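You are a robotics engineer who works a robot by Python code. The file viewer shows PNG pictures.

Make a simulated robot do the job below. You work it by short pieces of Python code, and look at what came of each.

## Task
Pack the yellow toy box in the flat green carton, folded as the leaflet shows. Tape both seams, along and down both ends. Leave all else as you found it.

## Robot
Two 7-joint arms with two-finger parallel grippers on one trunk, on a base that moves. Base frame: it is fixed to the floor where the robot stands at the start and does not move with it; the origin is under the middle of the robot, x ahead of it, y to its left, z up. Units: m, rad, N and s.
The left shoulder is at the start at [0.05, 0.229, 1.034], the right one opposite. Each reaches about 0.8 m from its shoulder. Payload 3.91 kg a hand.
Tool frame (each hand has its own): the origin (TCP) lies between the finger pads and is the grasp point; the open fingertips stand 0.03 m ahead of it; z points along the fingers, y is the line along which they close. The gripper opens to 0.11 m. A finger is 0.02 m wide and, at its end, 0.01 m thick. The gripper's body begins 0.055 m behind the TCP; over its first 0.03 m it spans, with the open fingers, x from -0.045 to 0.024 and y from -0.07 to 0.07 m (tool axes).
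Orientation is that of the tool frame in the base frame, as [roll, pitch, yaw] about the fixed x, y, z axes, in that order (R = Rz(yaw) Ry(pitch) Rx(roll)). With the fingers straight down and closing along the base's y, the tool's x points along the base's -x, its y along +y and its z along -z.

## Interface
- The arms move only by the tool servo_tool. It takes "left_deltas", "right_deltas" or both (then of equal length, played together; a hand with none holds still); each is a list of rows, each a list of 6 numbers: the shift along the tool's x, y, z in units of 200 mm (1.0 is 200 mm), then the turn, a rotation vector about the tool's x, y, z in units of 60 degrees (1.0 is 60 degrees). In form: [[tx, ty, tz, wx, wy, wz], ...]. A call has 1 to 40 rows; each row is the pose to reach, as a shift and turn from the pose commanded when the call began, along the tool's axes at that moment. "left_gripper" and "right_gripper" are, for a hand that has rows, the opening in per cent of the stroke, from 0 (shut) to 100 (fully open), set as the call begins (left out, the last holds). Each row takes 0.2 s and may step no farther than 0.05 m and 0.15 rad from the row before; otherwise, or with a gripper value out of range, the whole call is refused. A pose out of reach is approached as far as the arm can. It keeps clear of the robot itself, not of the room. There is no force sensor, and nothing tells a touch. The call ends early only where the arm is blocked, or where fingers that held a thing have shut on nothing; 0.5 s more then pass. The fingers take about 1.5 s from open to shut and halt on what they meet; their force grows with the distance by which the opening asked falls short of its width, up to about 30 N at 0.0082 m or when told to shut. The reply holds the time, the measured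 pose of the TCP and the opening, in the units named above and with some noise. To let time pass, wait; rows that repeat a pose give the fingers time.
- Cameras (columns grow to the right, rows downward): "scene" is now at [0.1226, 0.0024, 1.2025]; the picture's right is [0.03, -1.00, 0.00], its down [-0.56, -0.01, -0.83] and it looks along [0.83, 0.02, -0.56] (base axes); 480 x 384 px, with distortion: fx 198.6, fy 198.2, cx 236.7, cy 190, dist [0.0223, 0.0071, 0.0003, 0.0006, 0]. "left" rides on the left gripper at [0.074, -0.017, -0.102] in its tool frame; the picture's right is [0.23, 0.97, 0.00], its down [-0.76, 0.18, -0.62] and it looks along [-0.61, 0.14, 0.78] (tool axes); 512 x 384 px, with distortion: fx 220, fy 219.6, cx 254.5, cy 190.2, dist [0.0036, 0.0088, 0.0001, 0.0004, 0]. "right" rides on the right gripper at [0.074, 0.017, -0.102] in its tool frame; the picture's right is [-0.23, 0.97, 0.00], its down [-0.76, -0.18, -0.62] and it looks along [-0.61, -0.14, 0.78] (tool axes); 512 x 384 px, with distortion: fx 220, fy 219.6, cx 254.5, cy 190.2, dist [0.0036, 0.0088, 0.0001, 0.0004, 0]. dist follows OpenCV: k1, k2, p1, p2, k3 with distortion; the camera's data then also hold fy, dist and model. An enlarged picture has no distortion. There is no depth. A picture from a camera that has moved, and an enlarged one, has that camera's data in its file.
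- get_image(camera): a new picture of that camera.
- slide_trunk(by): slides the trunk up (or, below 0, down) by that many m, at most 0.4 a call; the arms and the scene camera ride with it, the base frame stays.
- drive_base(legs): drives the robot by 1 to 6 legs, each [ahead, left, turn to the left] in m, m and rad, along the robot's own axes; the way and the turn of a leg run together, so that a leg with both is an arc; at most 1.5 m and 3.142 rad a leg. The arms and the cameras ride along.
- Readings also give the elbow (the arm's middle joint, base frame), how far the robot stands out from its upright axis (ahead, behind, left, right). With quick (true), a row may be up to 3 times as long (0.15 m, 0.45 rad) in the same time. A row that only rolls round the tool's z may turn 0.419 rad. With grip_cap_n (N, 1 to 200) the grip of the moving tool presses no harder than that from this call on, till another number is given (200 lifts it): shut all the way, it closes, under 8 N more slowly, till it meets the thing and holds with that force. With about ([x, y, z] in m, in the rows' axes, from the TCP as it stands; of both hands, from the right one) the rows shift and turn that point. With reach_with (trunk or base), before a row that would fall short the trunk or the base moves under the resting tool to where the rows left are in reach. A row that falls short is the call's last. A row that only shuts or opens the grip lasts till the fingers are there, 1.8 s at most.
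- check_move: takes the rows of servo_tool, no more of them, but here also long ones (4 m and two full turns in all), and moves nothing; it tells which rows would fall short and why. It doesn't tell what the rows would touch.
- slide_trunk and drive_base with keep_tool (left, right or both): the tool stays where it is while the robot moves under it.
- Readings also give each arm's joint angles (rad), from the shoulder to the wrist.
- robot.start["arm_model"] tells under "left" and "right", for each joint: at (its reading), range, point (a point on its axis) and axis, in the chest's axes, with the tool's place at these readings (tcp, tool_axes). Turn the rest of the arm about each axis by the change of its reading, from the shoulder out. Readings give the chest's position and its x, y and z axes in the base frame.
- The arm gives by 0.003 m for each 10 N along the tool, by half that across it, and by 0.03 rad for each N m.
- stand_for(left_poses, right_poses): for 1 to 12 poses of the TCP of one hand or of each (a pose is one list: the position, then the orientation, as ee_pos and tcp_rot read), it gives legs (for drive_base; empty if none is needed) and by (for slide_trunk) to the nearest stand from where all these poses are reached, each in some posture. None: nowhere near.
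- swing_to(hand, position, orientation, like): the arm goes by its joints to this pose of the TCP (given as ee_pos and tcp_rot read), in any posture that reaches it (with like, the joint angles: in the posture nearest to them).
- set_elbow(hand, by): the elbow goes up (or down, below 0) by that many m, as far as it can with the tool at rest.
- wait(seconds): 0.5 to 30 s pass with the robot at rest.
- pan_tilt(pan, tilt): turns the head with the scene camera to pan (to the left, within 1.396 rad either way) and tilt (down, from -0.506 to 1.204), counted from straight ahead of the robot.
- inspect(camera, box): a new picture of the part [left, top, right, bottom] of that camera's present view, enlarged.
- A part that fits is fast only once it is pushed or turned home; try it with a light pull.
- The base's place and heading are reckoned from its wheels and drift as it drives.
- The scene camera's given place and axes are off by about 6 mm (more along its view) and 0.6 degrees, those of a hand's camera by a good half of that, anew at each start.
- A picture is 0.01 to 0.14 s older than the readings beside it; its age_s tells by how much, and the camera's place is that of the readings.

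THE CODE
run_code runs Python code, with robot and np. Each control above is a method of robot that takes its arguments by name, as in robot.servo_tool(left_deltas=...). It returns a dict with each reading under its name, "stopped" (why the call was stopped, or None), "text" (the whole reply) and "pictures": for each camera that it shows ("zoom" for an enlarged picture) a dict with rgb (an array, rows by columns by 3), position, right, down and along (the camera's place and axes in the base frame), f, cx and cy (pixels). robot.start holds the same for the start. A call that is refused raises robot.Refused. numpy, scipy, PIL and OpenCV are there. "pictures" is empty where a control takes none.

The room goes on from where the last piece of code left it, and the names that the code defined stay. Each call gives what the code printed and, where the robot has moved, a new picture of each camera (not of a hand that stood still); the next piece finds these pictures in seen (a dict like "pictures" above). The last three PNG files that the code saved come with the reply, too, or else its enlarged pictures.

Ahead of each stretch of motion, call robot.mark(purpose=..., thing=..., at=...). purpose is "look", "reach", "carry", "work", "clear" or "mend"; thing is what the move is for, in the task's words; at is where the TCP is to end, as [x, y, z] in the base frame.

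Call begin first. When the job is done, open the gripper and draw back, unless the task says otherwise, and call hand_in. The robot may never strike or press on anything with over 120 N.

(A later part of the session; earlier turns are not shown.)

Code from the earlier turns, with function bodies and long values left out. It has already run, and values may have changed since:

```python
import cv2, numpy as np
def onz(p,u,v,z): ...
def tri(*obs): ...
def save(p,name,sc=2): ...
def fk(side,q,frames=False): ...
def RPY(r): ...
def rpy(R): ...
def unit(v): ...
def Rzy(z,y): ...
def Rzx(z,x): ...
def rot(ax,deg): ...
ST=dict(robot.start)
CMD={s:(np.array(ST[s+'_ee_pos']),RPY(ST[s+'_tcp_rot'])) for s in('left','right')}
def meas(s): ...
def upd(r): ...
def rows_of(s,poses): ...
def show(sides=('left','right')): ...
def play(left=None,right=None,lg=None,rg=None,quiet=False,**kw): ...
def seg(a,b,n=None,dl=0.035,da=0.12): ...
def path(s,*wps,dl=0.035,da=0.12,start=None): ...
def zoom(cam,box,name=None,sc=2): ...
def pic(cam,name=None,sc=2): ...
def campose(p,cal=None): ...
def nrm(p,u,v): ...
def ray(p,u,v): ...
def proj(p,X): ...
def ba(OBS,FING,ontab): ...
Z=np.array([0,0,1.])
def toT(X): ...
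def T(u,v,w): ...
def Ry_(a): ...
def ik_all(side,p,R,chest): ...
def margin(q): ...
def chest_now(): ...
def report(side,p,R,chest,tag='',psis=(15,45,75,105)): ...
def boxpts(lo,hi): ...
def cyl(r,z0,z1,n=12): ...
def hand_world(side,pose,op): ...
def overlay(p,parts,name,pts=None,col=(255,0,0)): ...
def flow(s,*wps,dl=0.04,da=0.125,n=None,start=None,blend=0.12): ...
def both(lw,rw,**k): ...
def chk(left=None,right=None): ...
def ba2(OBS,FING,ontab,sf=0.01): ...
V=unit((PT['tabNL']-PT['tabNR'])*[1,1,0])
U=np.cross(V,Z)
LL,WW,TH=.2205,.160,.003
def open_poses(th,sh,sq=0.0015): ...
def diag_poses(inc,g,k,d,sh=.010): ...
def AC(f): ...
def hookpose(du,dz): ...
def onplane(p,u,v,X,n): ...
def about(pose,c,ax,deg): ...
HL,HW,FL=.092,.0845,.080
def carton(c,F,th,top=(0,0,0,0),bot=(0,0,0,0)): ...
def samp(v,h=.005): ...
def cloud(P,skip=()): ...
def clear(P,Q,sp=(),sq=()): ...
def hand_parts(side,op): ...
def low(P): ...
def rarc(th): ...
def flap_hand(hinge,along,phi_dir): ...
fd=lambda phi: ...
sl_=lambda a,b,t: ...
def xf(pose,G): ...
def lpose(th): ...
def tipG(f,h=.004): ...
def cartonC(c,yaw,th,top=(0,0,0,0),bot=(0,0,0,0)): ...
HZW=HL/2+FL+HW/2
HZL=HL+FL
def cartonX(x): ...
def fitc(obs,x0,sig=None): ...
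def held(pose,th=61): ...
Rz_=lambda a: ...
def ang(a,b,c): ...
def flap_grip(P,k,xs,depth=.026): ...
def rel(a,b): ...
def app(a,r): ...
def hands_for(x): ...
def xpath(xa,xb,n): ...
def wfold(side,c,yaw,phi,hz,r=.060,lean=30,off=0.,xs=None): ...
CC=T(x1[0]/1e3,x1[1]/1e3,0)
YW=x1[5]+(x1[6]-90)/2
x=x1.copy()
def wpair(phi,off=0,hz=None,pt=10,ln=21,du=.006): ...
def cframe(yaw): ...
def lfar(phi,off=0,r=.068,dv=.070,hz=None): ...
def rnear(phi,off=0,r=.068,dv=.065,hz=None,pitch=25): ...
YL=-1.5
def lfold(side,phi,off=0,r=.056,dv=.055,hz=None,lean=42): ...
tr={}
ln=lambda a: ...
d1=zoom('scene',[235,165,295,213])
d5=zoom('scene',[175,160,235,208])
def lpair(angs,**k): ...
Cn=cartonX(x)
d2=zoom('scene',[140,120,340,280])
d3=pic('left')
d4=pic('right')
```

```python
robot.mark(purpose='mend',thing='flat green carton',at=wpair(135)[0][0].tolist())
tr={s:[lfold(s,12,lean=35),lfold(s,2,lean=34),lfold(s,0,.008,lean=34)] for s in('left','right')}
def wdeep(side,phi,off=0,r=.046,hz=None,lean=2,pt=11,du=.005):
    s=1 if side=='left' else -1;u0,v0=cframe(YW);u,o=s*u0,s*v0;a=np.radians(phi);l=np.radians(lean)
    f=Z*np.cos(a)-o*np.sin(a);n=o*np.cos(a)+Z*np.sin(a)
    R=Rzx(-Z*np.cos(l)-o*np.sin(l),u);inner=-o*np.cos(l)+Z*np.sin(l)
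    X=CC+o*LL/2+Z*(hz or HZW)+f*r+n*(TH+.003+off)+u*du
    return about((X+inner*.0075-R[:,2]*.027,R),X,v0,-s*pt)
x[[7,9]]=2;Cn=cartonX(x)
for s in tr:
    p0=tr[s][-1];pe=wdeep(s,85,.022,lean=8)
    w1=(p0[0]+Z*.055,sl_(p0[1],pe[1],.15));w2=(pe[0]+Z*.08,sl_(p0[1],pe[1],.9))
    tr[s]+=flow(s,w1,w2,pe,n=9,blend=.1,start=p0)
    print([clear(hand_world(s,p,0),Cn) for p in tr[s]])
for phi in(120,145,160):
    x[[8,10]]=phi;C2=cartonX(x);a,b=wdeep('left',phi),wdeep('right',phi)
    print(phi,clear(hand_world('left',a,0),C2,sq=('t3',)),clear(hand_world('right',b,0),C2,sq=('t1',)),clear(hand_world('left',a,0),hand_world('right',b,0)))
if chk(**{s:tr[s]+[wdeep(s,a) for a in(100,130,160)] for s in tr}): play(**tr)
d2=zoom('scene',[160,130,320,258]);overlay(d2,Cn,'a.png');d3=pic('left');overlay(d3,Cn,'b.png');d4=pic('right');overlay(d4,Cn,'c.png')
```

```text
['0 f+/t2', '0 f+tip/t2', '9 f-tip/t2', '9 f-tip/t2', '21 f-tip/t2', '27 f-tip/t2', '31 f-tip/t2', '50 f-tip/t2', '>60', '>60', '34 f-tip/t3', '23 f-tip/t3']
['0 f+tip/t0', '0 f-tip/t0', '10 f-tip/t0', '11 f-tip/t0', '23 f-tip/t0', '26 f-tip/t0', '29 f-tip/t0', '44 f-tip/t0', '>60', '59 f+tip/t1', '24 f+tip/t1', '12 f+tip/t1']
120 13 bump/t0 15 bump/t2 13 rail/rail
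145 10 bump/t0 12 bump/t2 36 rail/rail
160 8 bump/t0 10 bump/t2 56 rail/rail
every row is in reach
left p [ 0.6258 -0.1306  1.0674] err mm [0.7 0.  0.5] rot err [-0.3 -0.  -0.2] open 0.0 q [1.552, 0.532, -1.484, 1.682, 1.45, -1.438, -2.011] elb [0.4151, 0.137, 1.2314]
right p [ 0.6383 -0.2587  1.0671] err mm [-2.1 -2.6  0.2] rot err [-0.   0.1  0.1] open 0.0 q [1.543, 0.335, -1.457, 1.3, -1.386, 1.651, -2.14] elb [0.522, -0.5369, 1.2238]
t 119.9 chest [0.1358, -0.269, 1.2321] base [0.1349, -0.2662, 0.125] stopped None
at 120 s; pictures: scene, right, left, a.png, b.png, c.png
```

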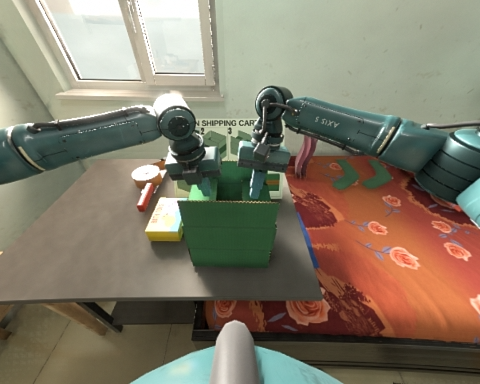

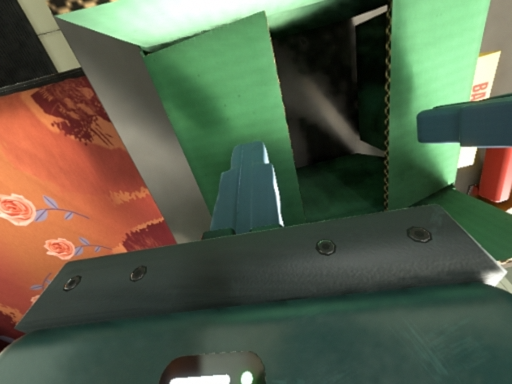

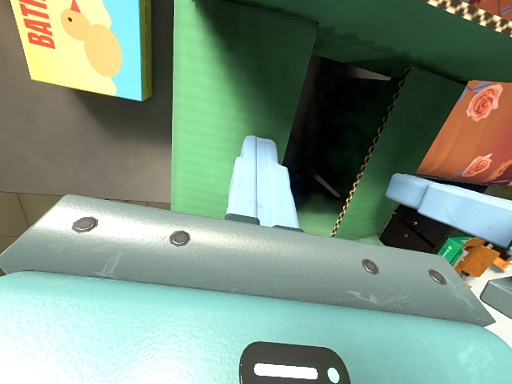

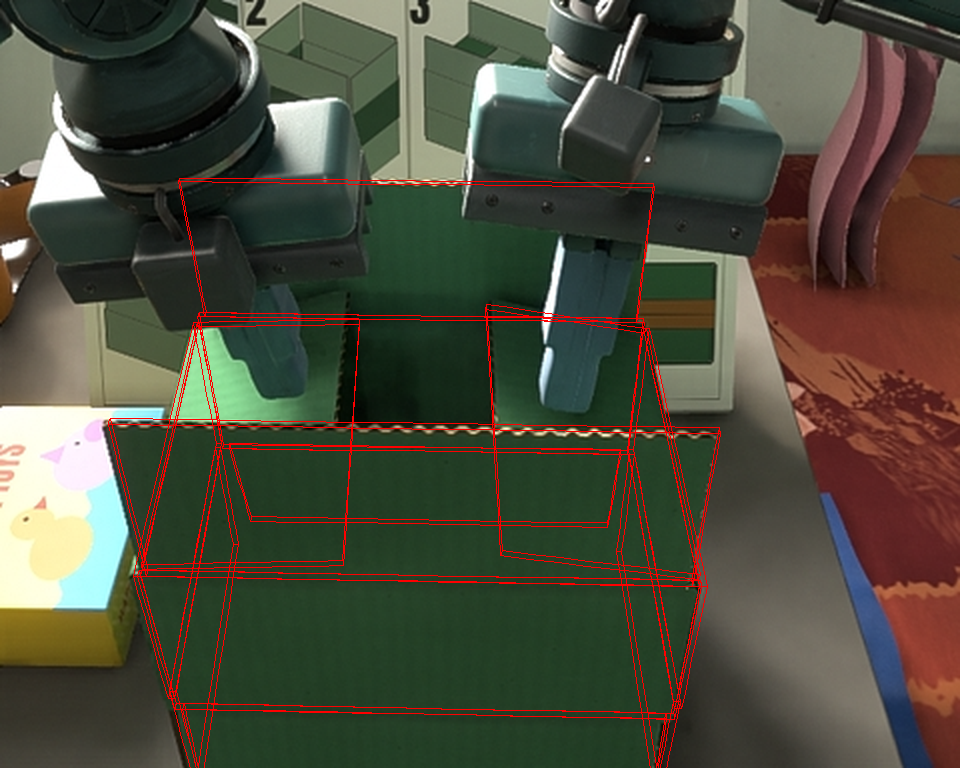

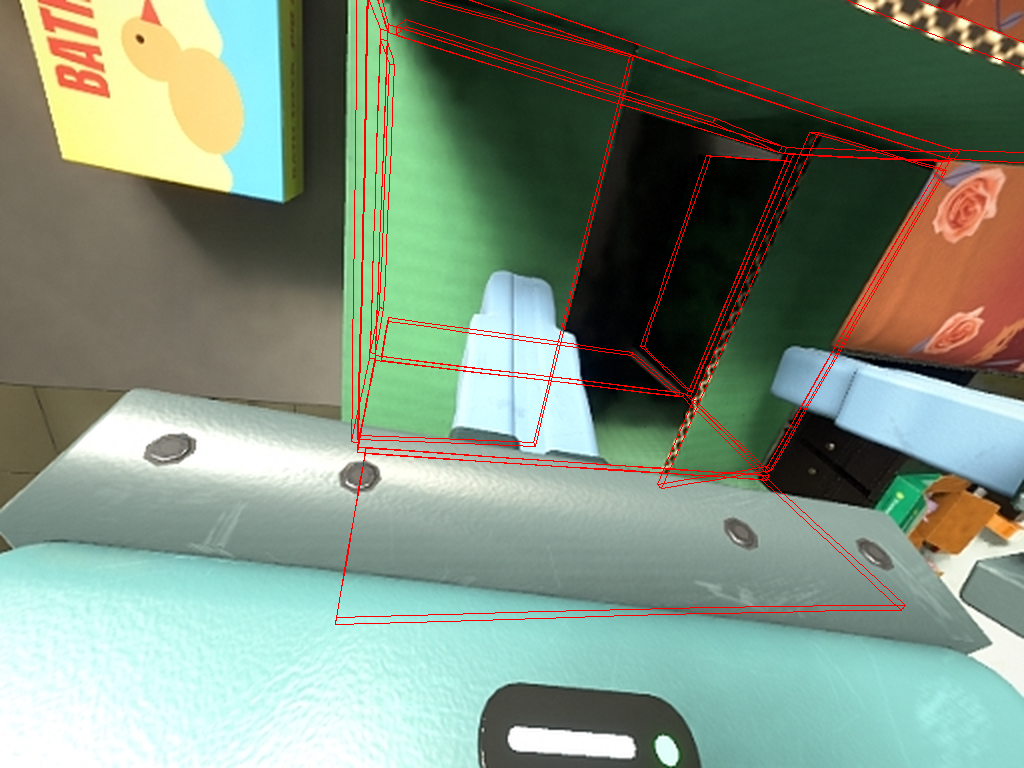

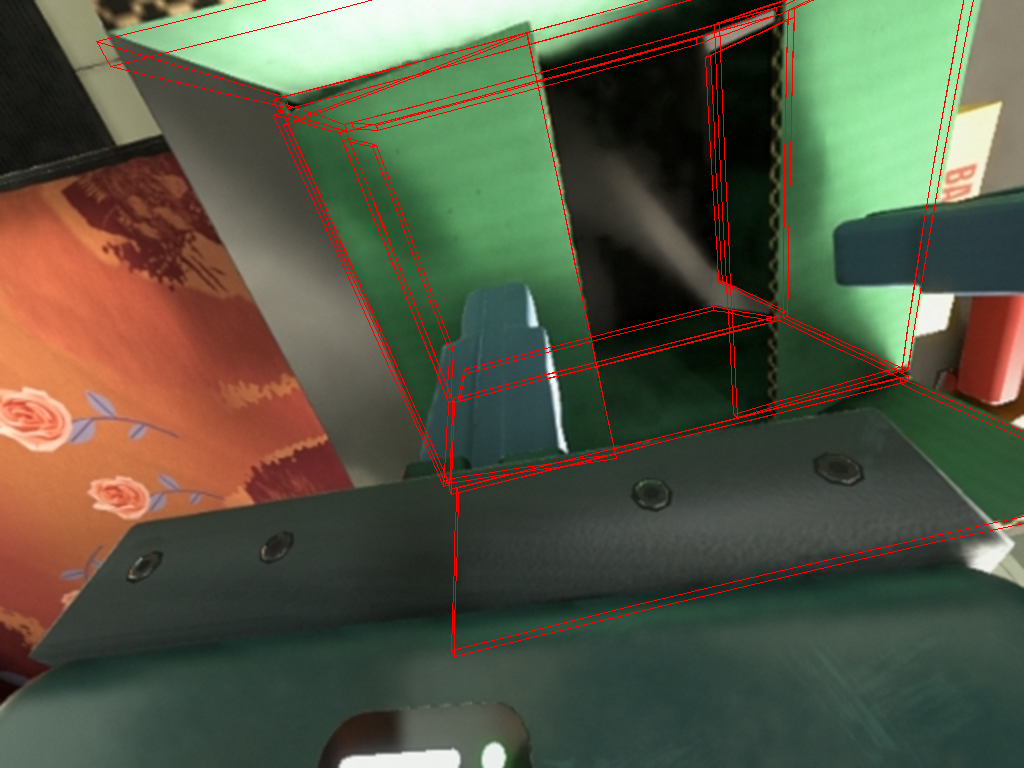

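```python
lnd=lambda a:np.interp(a,[100,160],[11,0])
tr={s:[wdeep(s,a,lean=lnd(a)) for a in(80,96,114,132,148,160,166)] for s in('left','right')}
print([clear(hand_world('left',a,0),hand_world('right',b,0)) for a,b in zip(tr['left'],tr['right'])])
if chk(**tr): play(**tr)
x[[8,10]]=165;Cn=cartonX(x)
d2=zoom('scene',[160,130,320,258]);overlay(d2,Cn,'a.png');d3=pic('left');overlay(d3,Cn,'b.png');d4=pic('right');overlay(d4,Cn,'c.png')
```

```text
['38 rail/rail', '34 rail/rail', '30 rail/rail', '32 rail/rail', '40 rail/rail', '50 house/rail', '59 rail/rail']
every row is in reach
left p [ 0.6211 -0.1091  0.9925] err mm [-1.5 -1.   1.4] rot err [-0.3 -0.  -0.3] open 0.0 q [1.461, 0.518, -1.593, 1.669, 1.292, -1.421, -1.979] elb [0.4117, 0.1336, 1.2027]
right p [ 0.6433 -0.2798  0.9942] err mm [ 0.5 -1.3  3.1] rot err [0.1 0.1 0.3] open 0.0 q [1.463, 0.312, -1.566, 1.26, -1.499, 1.623, -2.189] elb [0.5187, -0.5271, 1.2003]
t 121.8 chest [0.1353, -0.269, 1.232] base [0.135, -0.2662, 0.125] stopped None
at 122 s; pictures: scene, right, left, a.png, b.png, c.png
```

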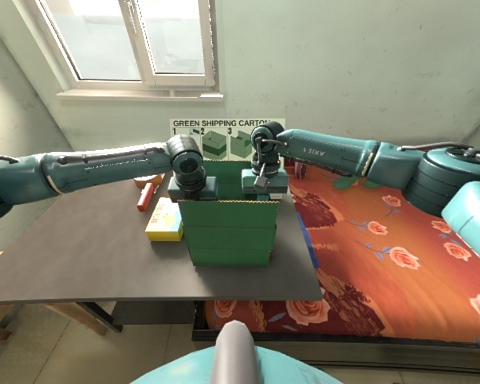

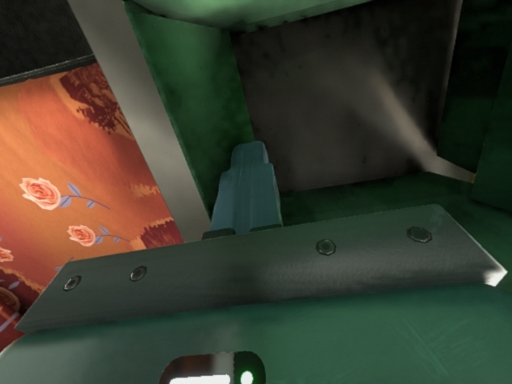

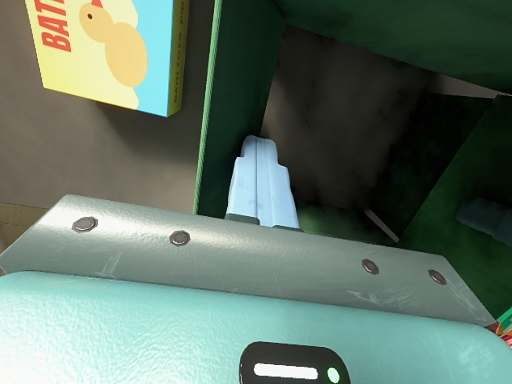

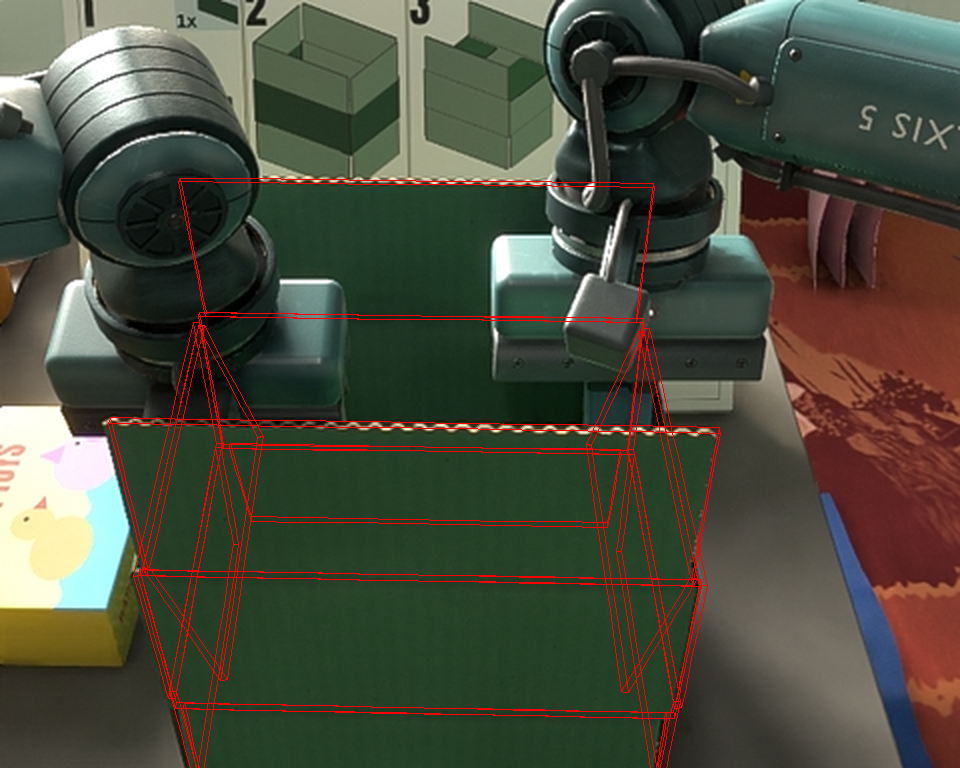

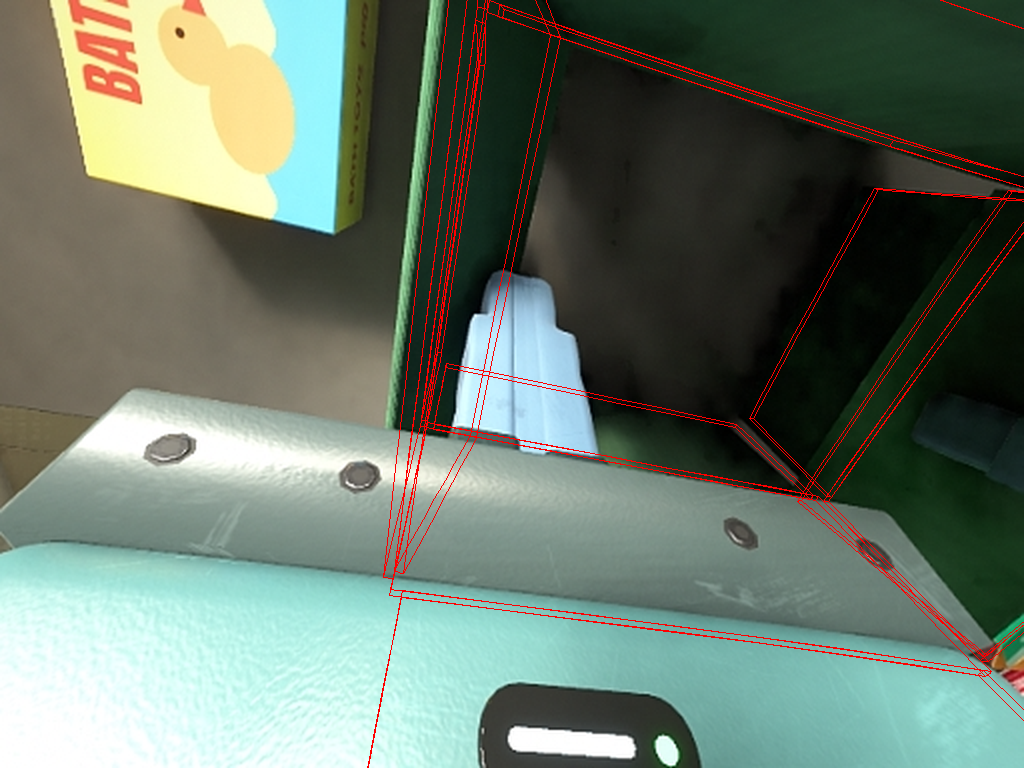

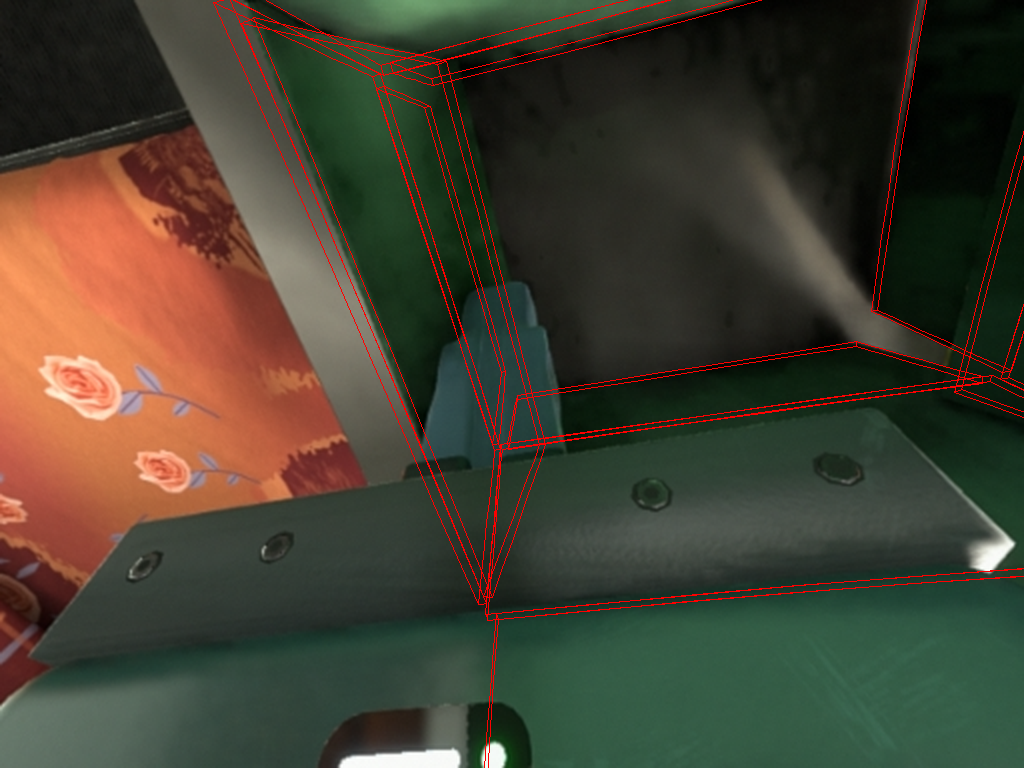

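```python
tr={s:[wdeep(s,a,lean=lnd(a)) for a in(171,171,162,146,128,108,90)]+[wdeep(s,85,.022,lean=12)] for s in('left','right')}
play(**tr)
x[[8,10]]=90;Cn=cartonX(x)
d2=zoom('scene',[160,130,320,258]);overlay(d2,Cn,'a.png');d3=pic('left');overlay(d3,Cn,'b.png');d4=pic('right');overlay(d4,Cn,'c.png')
```

```text
left p [ 0.6252 -0.1271  1.0675] err mm [0.4 1.6 0.4] rot err [-0.1 -0.  -0.2] open 0.0 q [1.524, 0.574, -1.456, 1.7, 1.466, -1.389, -2.047] elb [0.409, 0.1479, 1.2212]
right p [ 0.6401 -0.2591  1.0705] err mm [-0.5 -1.1  3.4] rot err [0.  0.1 0.2] open 0.0 q [1.522, 0.365, -1.422, 1.316, -1.372, 1.623, -2.152] elb [0.5206, -0.5473, 1.2187]
t 123.9 chest [0.136, -0.269, 1.232] base [0.135, -0.2663, 0.125] stopped None
at 124 s; pictures: scene, right, left, a.png, b.png, c.png
```

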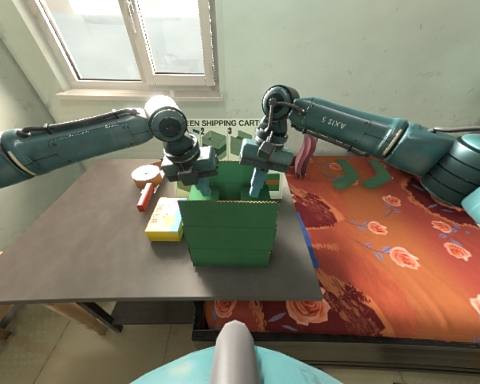

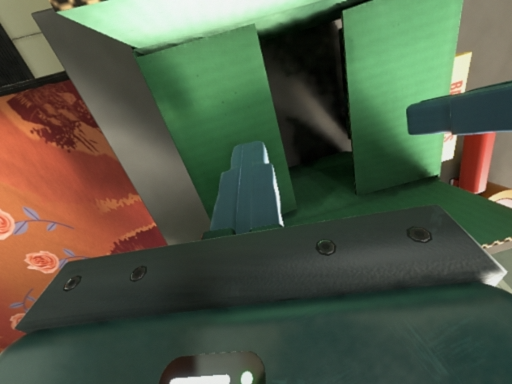

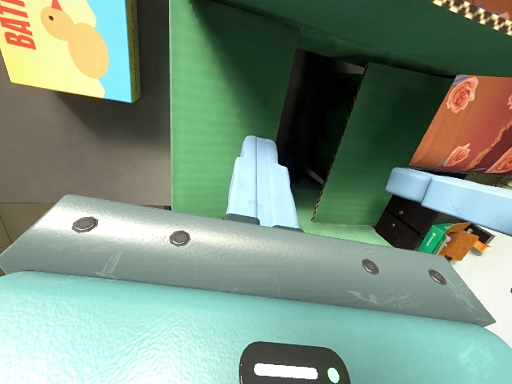

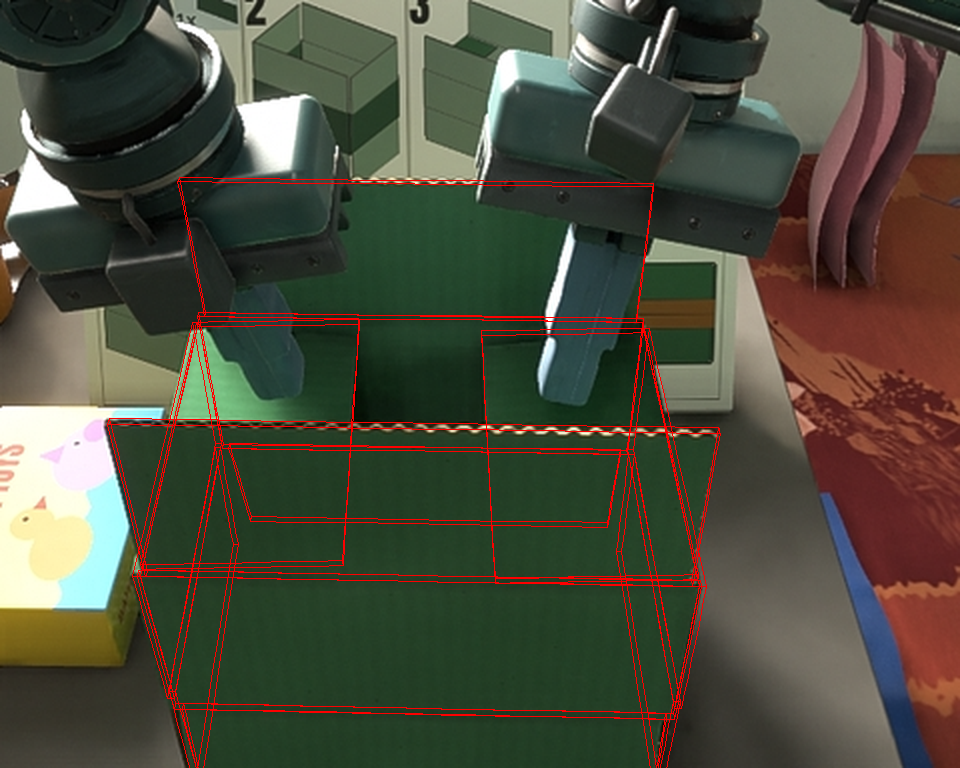

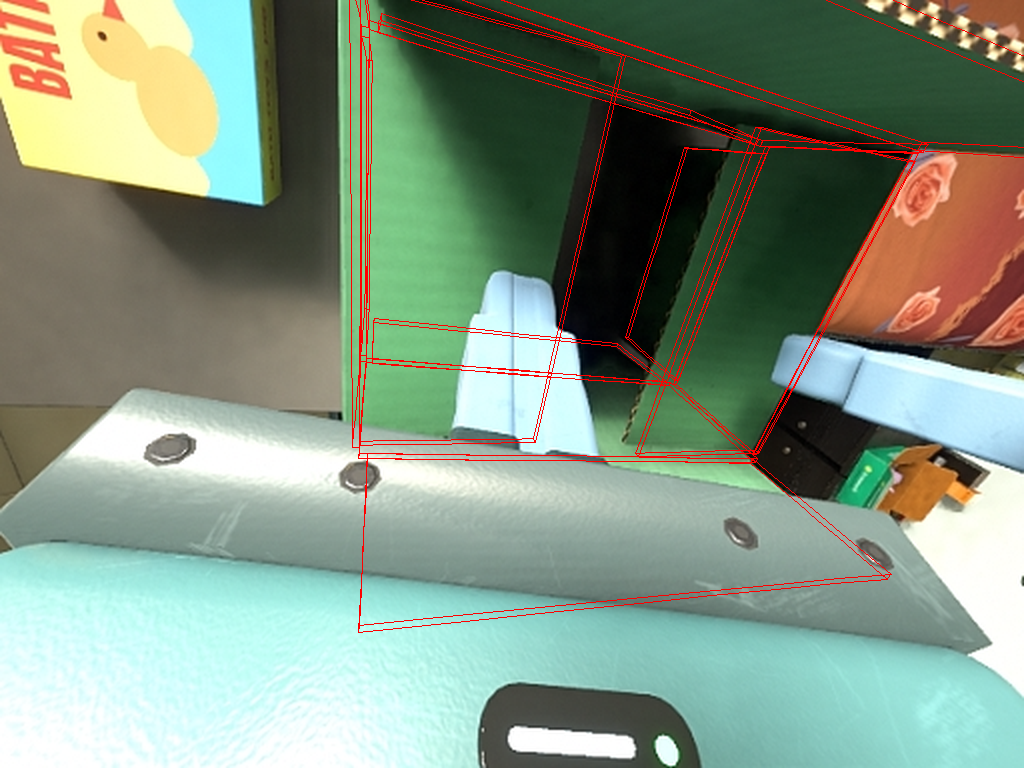

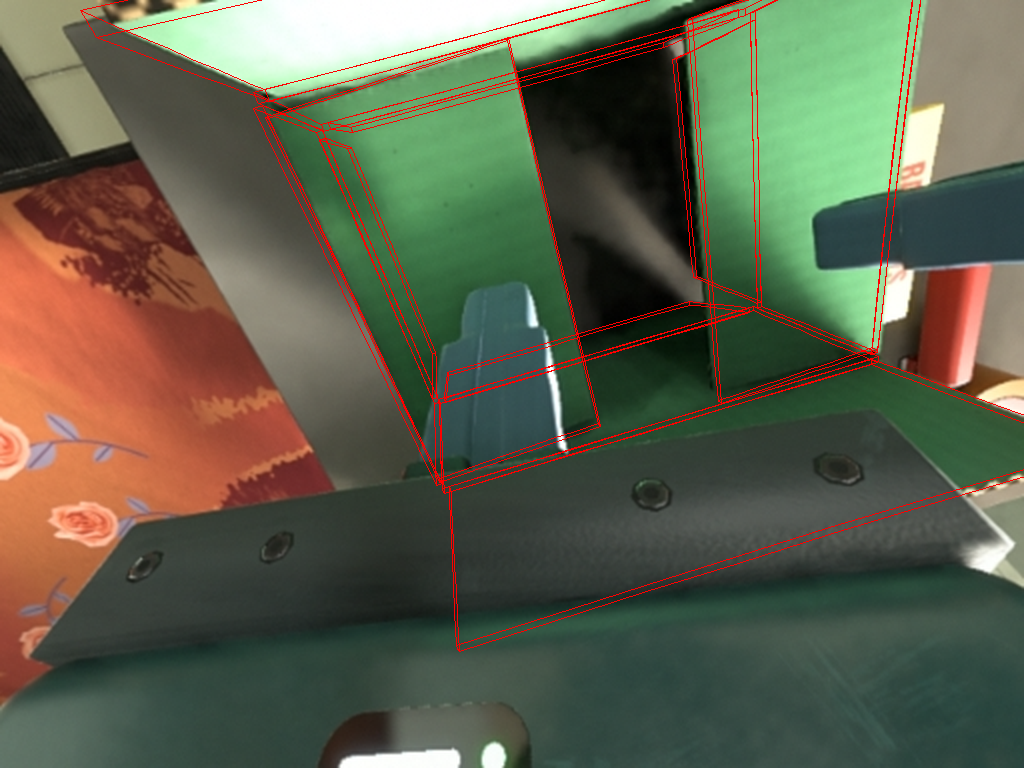

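```python
x[[8,10]]=95;Cn=cartonX(x)
for s in('left','right'):
    p0=CMD[s];pe=lfold(s,0,.014,lean=34);sg=1 if s=='left' else -1
    w1=(p0[0]+Z*.075+U*.02*sg,sl_(p0[1],pe[1],.4));w2=(pe[0]+Z*.052,pe[1])
    tr[s]=flow(s,w1,w2,pe,n=9,blend=.1)
    print([clear(hand_world(s,p,0),Cn) for p in tr[s]])
robot.mark(purpose='reach',thing='flat green carton',at=tr['left'][-1][0].tolist())
if chk(**tr):
    play(**tr,quiet=True)
    robot.mark(purpose='work',thing='flat green carton',at=lfold('left',88)[0].tolist())
    play(**lpair([-1,9,20,30]))
    if max(np.linalg.norm(meas(s)[0]-CMD[s][0]) for s in CMD)<.008: play(**lpair([38,50,63,74,80]))
x[[7,9]]=80;Cn=cartonX(x)
d2=zoom('scene',[140,120,340,280]);overlay(d2,Cn,'a.png');d3=pic('left');overlay(d3,Cn,'b.png');d4=pic('right');overlay(d4,Cn,'c.png')
```

```text
['40 f-tip/t3', '55 f-tip/t2', '48 f-tip/t2', '34 f-tip/t2', '23 f-tip/t2', '24 f-tip/t2', '18 f-tip/t2', '15 f-tip/t2', '15 f-tip/t2']
['43 f-tip/t1', '50 f-tip/t0', '42 f-tip/t0', '27 f-tip/t0', '22 f-tip/t0', '23 f-tip/t0', '22 f-tip/t0', '16 f-tip/t0', '16 f-tip/t0']
every row is in reach
left p [ 0.6925 -0.1213  1.0927] err mm [2.1 0.2 2.8] rot err [ 0.  -0.9  0.4] open 0.0 q [1.398, 0.499, -1.222, 1.22, 1.834, -1.363, -2.503] elb [0.4177, 0.1283, 1.1918]
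right p [ 0.5617 -0.1584  1.0945] err mm [-3.1 -2.7  4.6] rot err [-0.   0.3  0.3] open 0.0 q [1.429, 0.414, -1.358, 1.745, -1.513, 1.126, -1.827] elb [0.5131, -0.5606, 1.196]
t 127.4 chest [0.1354, -0.2687, 1.2339] base [0.1349, -0.2663, 0.125] stopped None
left p [ 0.6588 -0.1214  1.0558] err mm [-2.3  0.6  4.1] rot err [ 0.  -0.2  0.1] open 0.0 q [1.276, 0.602, -1.211, 1.386, 1.859, -1.248, -2.503] elb [0.3921, 0.1551, 1.1621]
right p [ 0.5938 -0.1564  1.0581] err mm [-0.3 -1.3  6.4] rot err [ 0.2 -0.1  0.1] open 0.0 q [1.319, 0.422, -1.351, 1.637, -1.511, 1.028, -2.0] elb [0.5069, -0.5641, 1.165]
t 128.7 chest [0.1346, -0.2695, 1.2337] base [0.1349, -0.2662, 0.125] stopped None
at 129 s; pictures: scene, right, left, a.png, b.png, c.png
```

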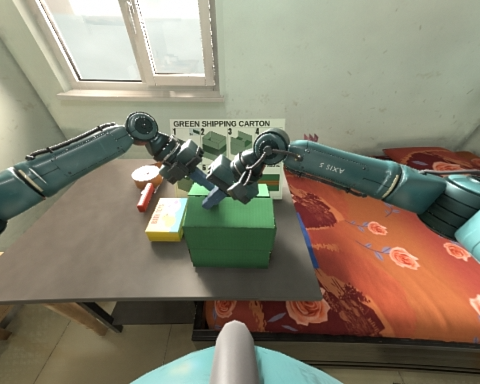

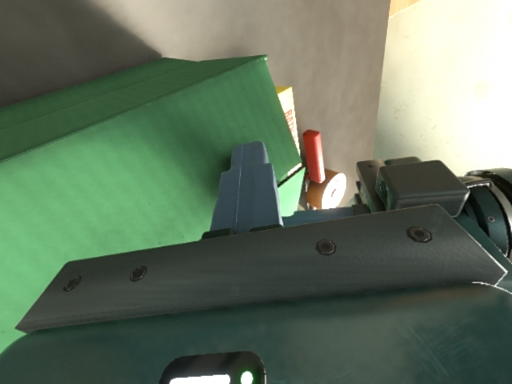

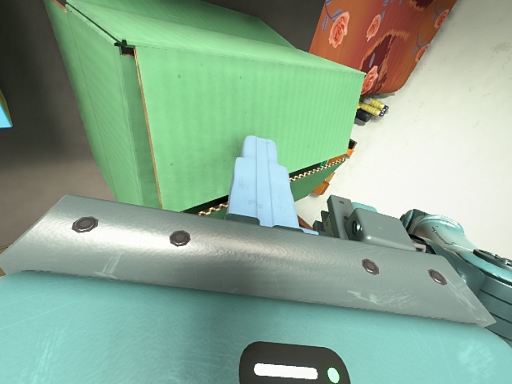

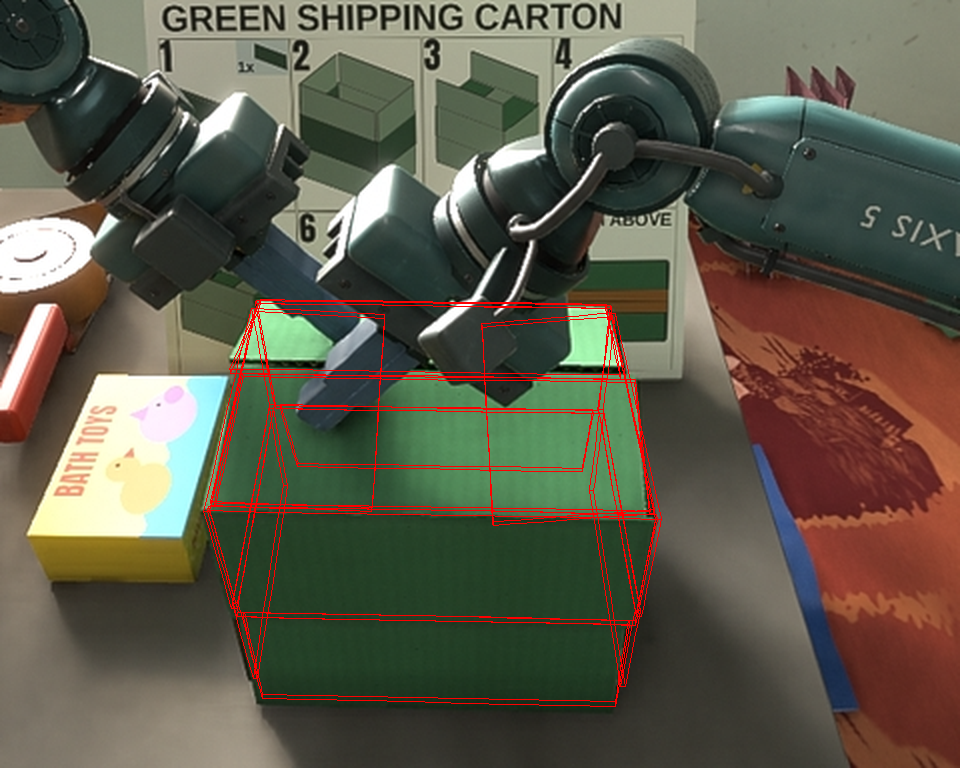

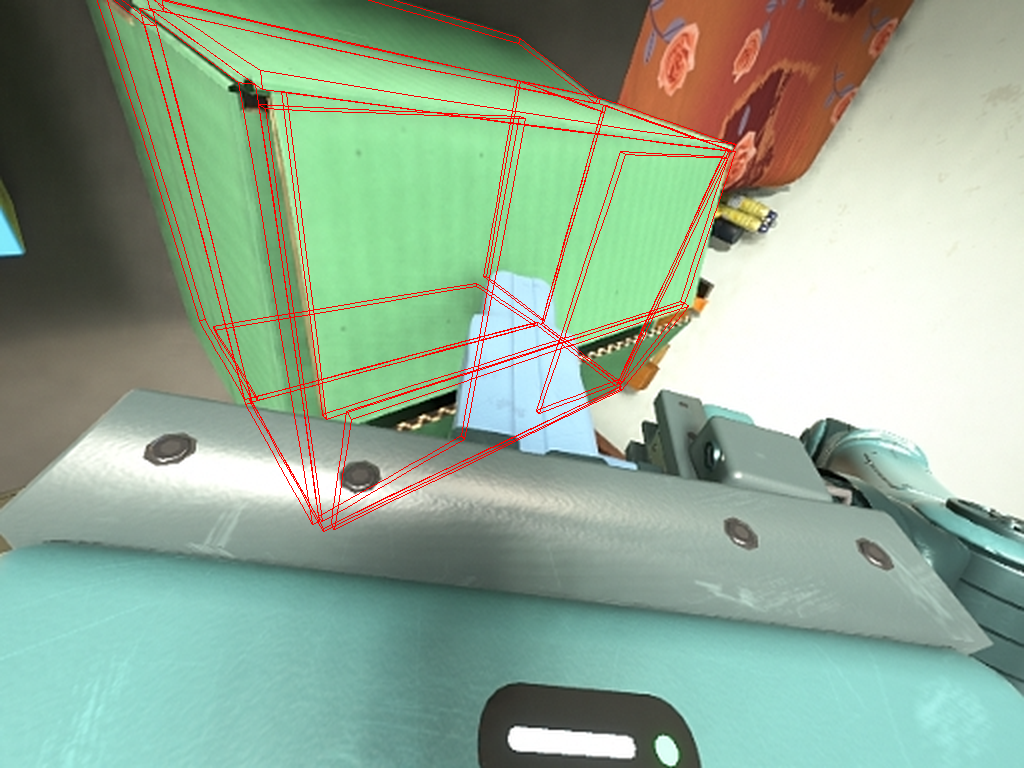

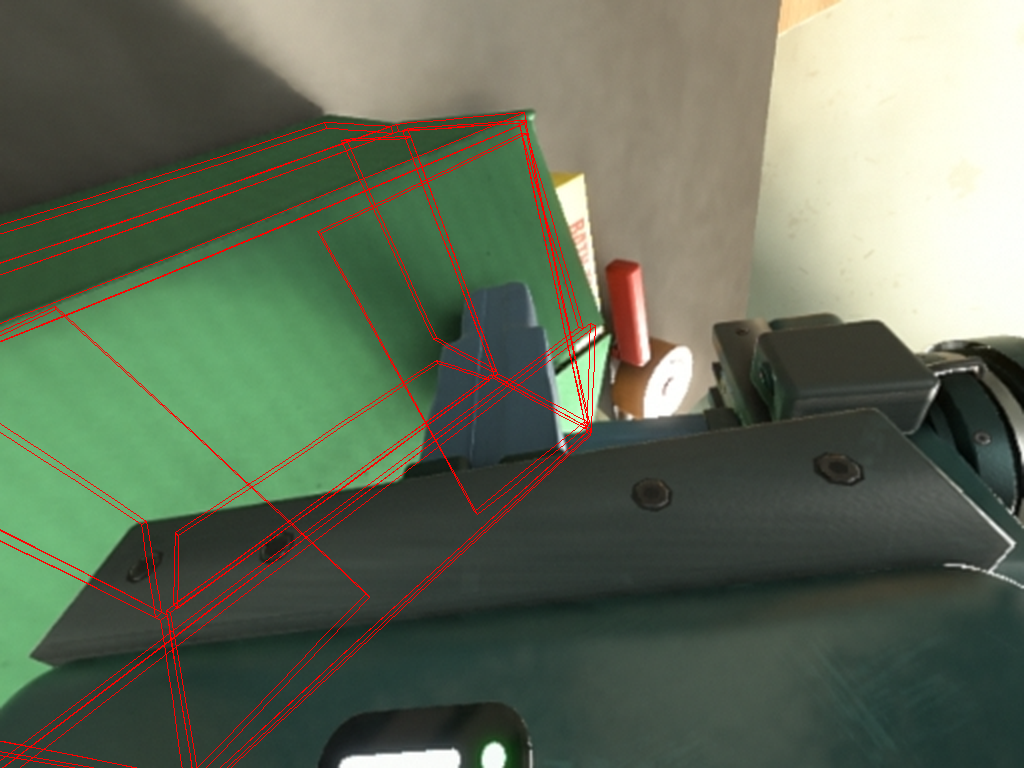

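```python
ln=lambda a:34+8*min(a,90)/90
play(**lpair([87,94,98]))
x[[7,9]]=90;Cn=cartonX(x)
d2=zoom('scene',[170,150,300,254],'a.png');d3=pic('left','b.png');d4=pic('right','c.png')
for s in CMD: print(s,low(hand_world(s,meas(s),0)))
```

```text
left p [ 0.6578 -0.1218  1.0395] err mm [-2.  -0.1  5.5] rot err [-0.3 -0.1 -0.4] open 0.0 q [1.236, 0.604, -1.206, 1.382, 1.859, -1.225, -2.541] elb [0.3863, 0.1542, 1.153]
right p [ 0.5968 -0.1565  1.0418] err mm [ 1.4 -1.1  7.8] rot err [ 0.5 -0.4 -0.1] open 0.0 q [1.281, 0.428, -1.358, 1.625, -1.529, 0.99, -2.032] elb [0.5013, -0.564, 1.1547]
t 129.6 chest [0.1343, -0.2695, 1.2337] base [0.1349, -0.2662, 0.125] stopped None
left 170 f-tip
right 173 f-tip
at 130 s; pictures: scene, right, left, a.png, b.png, c.png
```

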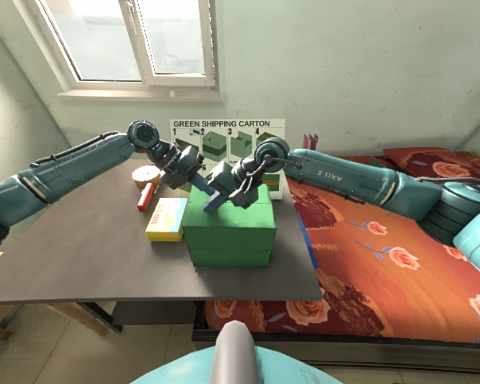

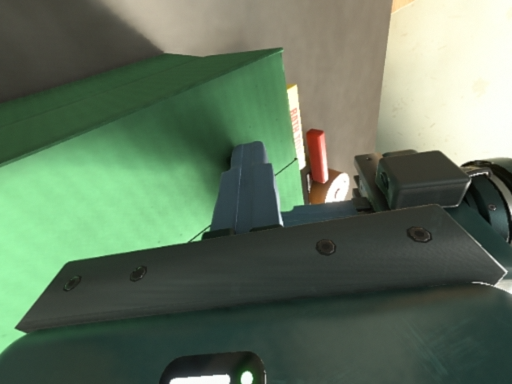

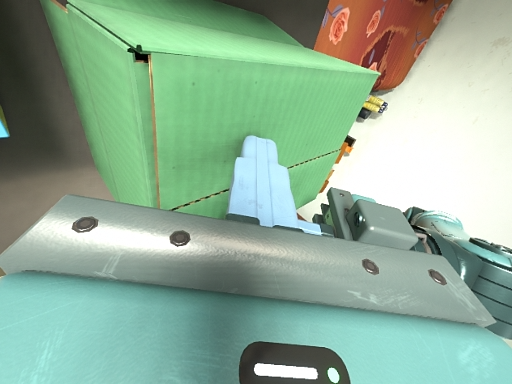

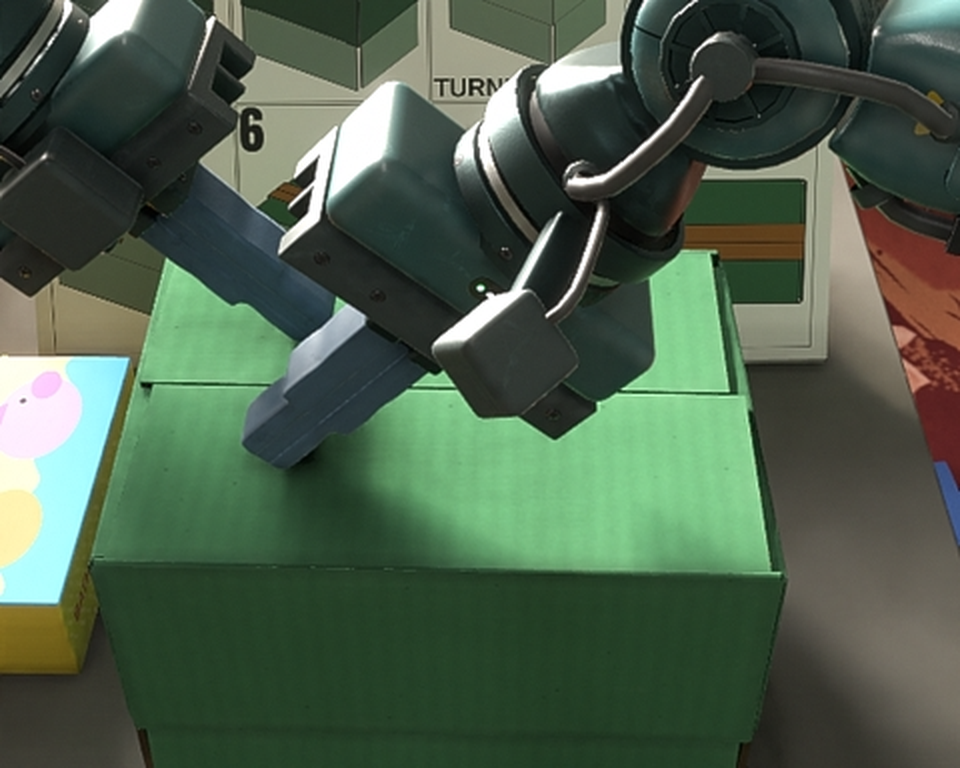

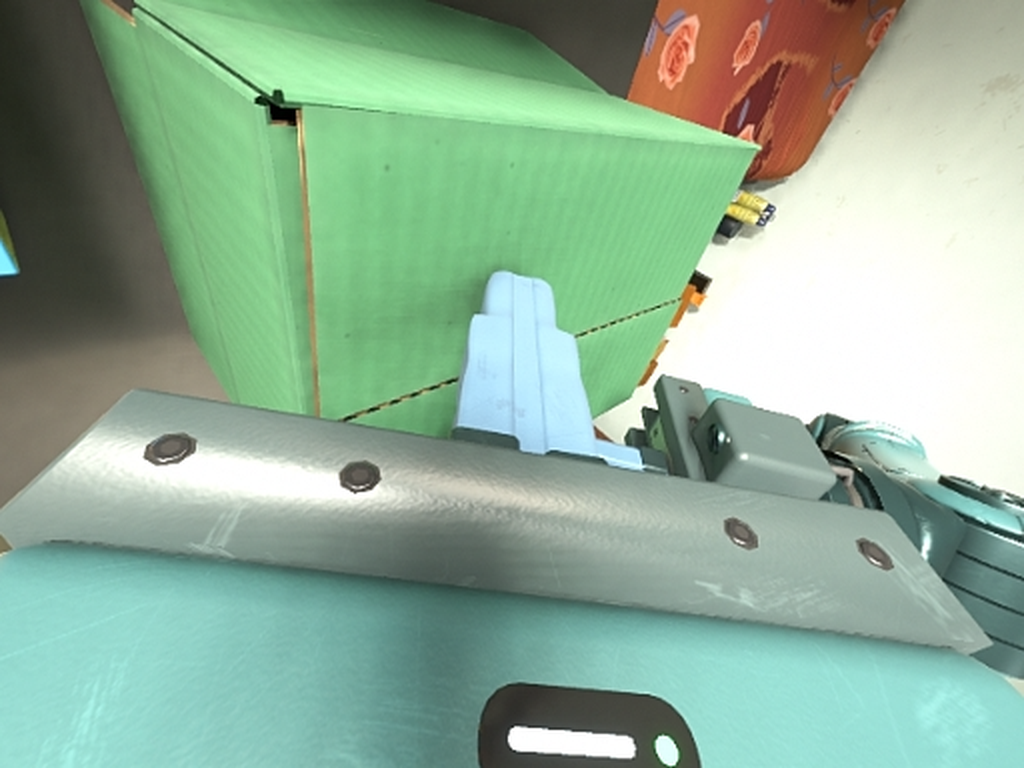

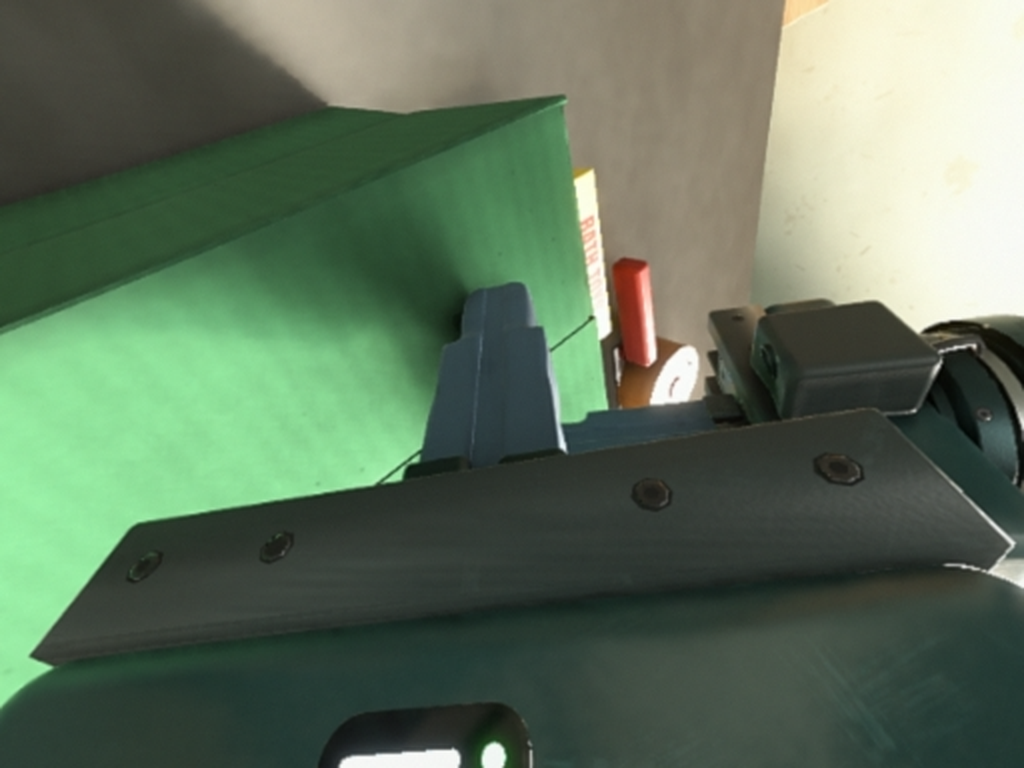

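```python
def hold(phi,off=0,e=.009,dv=.028,hz=None,pitch=20,yaw=20):
    u,v=cframe(YL);a=np.radians(phi)
    f=Z*np.cos(a)+u*np.sin(a);n=-u*np.cos(a)+Z*np.sin(a)
    R=rot(v,pitch)@rot(Z,yaw)@Rzx(u,Z);fw=rot(v,pitch)@u
    E=CC-u*WW/2+v*dv+Z*(hz or HZL)+f*FL+n*TH+Z*off      # the near flap's edge lies under the fingers, e short of the tip
    return (E+fw*e-R@[-.0095,0,.03],R)
def pick_q(side,pose,br,psi):
    q,el=ik_all(side,*pose,chest_now());return q[br,int((psi+30)/3)]
def fkw(side,q):
    c=chest_now();p,R,pts=fk(side,q,True);return (c[0]+c[1]@p,c[1]@R),[c[0]+c[1]@a for a,b in pts]
def tube(a,b,r):
    z=unit(b-a);R=Rzx(z,np.cross(z,[.3,.5,.8]));return cyl(r,0,np.linalg.norm(b-a))@R.T+a
def arm_world(side,q,op):
    pose,pts=fkw(side,q);P=hand_world(side,pose,op);P['fore']=tube(pts[3],pts[5],.047);P['upper']=tube(pts[1],pts[3],.055);return P
ph=hold(45,.03);report('right',*ph,chest_now(),'prehold');report('right',*hold(90),chest_now(),'hold')
up1=lfold('right',38,lean=40);up2=(up1[0]+Z*.05-U*.03-V*.07,up1[1])
x[[7,9]]=(45,90);Cn=cartonX(x);LA=arm_world('left',ST['left_joint angles'],0)
for tgt in(ph,(ph[0]+Z*.04-V*.04,ph[1])):
    qa=pick_q('right',up2,1,84);qb=pick_q('right',tgt,0,75);print(qa,qb)
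    for t in np.linspace(0,1,9):
        q=qa+(qb-qa)*t;P=arm_world('right',q,0);print(toT(fkw('right',q)[0][0]).round(3),clear(P,Cn),clear(P,LA))
```

```text
prehold right br 0 ..........+++++############################################## [ 2.2 -0.3 -1.3 -2.7] | [ 2.2 -0.2 -1.4 -2.2] | [ 2.2  0.  -1.5 -1.8] | [ 2.2  0.2 -1.4 -1.3]
prehold right br 1 ..........+++++.......................................+++++++ [2.2 2.8 1.3 0.4] | [2.2 3.  1.4 0.9] | [ 2.2 -3.1  1.5  1.4] | [ 2.2 -2.9  1.4  1.8]
hold right br 0 ...........++++###########################################+++ [ 2.  -0.3 -1.  -2.7] | [ 2.  -0.3 -1.1 -2.3] | [ 2.  -0.2 -1.2 -1.8] | [ 2.  -0.1 -1.3 -1.3]
hold right br 1 ..........++++++++++++....................................... [2.  2.8 1.  0.4] | [2.  2.8 1.1 0.9] | [2.  2.9 1.2 1.3] | [2.  3.1 1.3 1.8]
[ 1.5879  0.6869 -1.4396  1.9357 -1.2931  1.0313 -1.9028] [ 1.0984  0.3505 -1.3545  2.1617  0.0166 -1.4803 -1.7693]
[0.084 0.212 0.296] >60 >60
[0.059 0.271 0.327] >60 >60
[0.048 0.31  0.366] >60 >60
[0.055 0.328 0.402] >60 >60
[0.078 0.331 0.421] >60 >60
[0.108 0.322 0.415] >60 >60
[0.133 0.305 0.384] >60 >60
[0.143 0.284 0.334] >60 31 f-tip/house
[0.13  0.257 0.276] 27 f+tip/t0 34 f-tip/rail
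[ 1.5879  0.6869 -1.4396  1.9357 -1.2931  1.0313 -1.9028] [ 1.2347  0.49   -1.3238  2.2703  0.1888 -1.4792 -1.7461]
[0.084 0.212 0.296] >60 >60
[0.056 0.267 0.335] >60 >60
[0.044 0.3   0.382] >60 >60
[0.051 0.313 0.424] >60 >60
[0.074 0.31  0.448] >60 >60
[0.104 0.296 0.446] >60 >60
[0.13  0.275 0.419] >60 >60
[0.141 0.249 0.371] >60 >60
[0.13  0.217 0.316] >60 >60
at 130 s; pictures: none, as the robot has not moved
```

```python
trr=[lfold('right',a,lean=ln(a)) for a in(90,78,62,48,38)];trr+=flow('right',up2,start=trr[-1],n=3)
robot.mark(purpose='reach',thing='flat green carton',at=hold(90)[0].tolist())
if chk(right=trr): play(right=trr)
show(['left'])
d2=zoom('scene',[140,120,340,280]);overlay(d2,Cn,'a.png');d3=pic('left');overlay(d3,Cn,'b.png');d4=pic('right');overlay(d4,Cn,'c.png')
```

```text
every row is in reach
right p [ 0.5515 -0.2313  1.1381] err mm [ 1.3 -1.6  2.9] rot err [ 0.1 -0.  -0.2] open 0.0 q [1.424, 0.663, -1.232, 1.936, -1.393, 1.168, -1.871] elb [0.4884, -0.6337, 1.2013]
t 132.3 chest [0.1347, -0.2694, 1.2337] base [0.1349, -0.2662, 0.125] stopped None
left p [ 0.6599 -0.122   1.0405] err mm [ 0.1 -0.3  6.5] rot err [-0.5 -0.4 -0.2] open 0.0 q [1.236, 0.604, -1.204, 1.382, 1.859, -1.223, -2.541] elb [0.3863, 0.1542, 1.153]
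t 132.3 chest [0.1347, -0.2694, 1.2337] base [0.1349, -0.2662, 0.125] stopped None
at 132 s; pictures: scene, right, a.png, b.png, c.png
```

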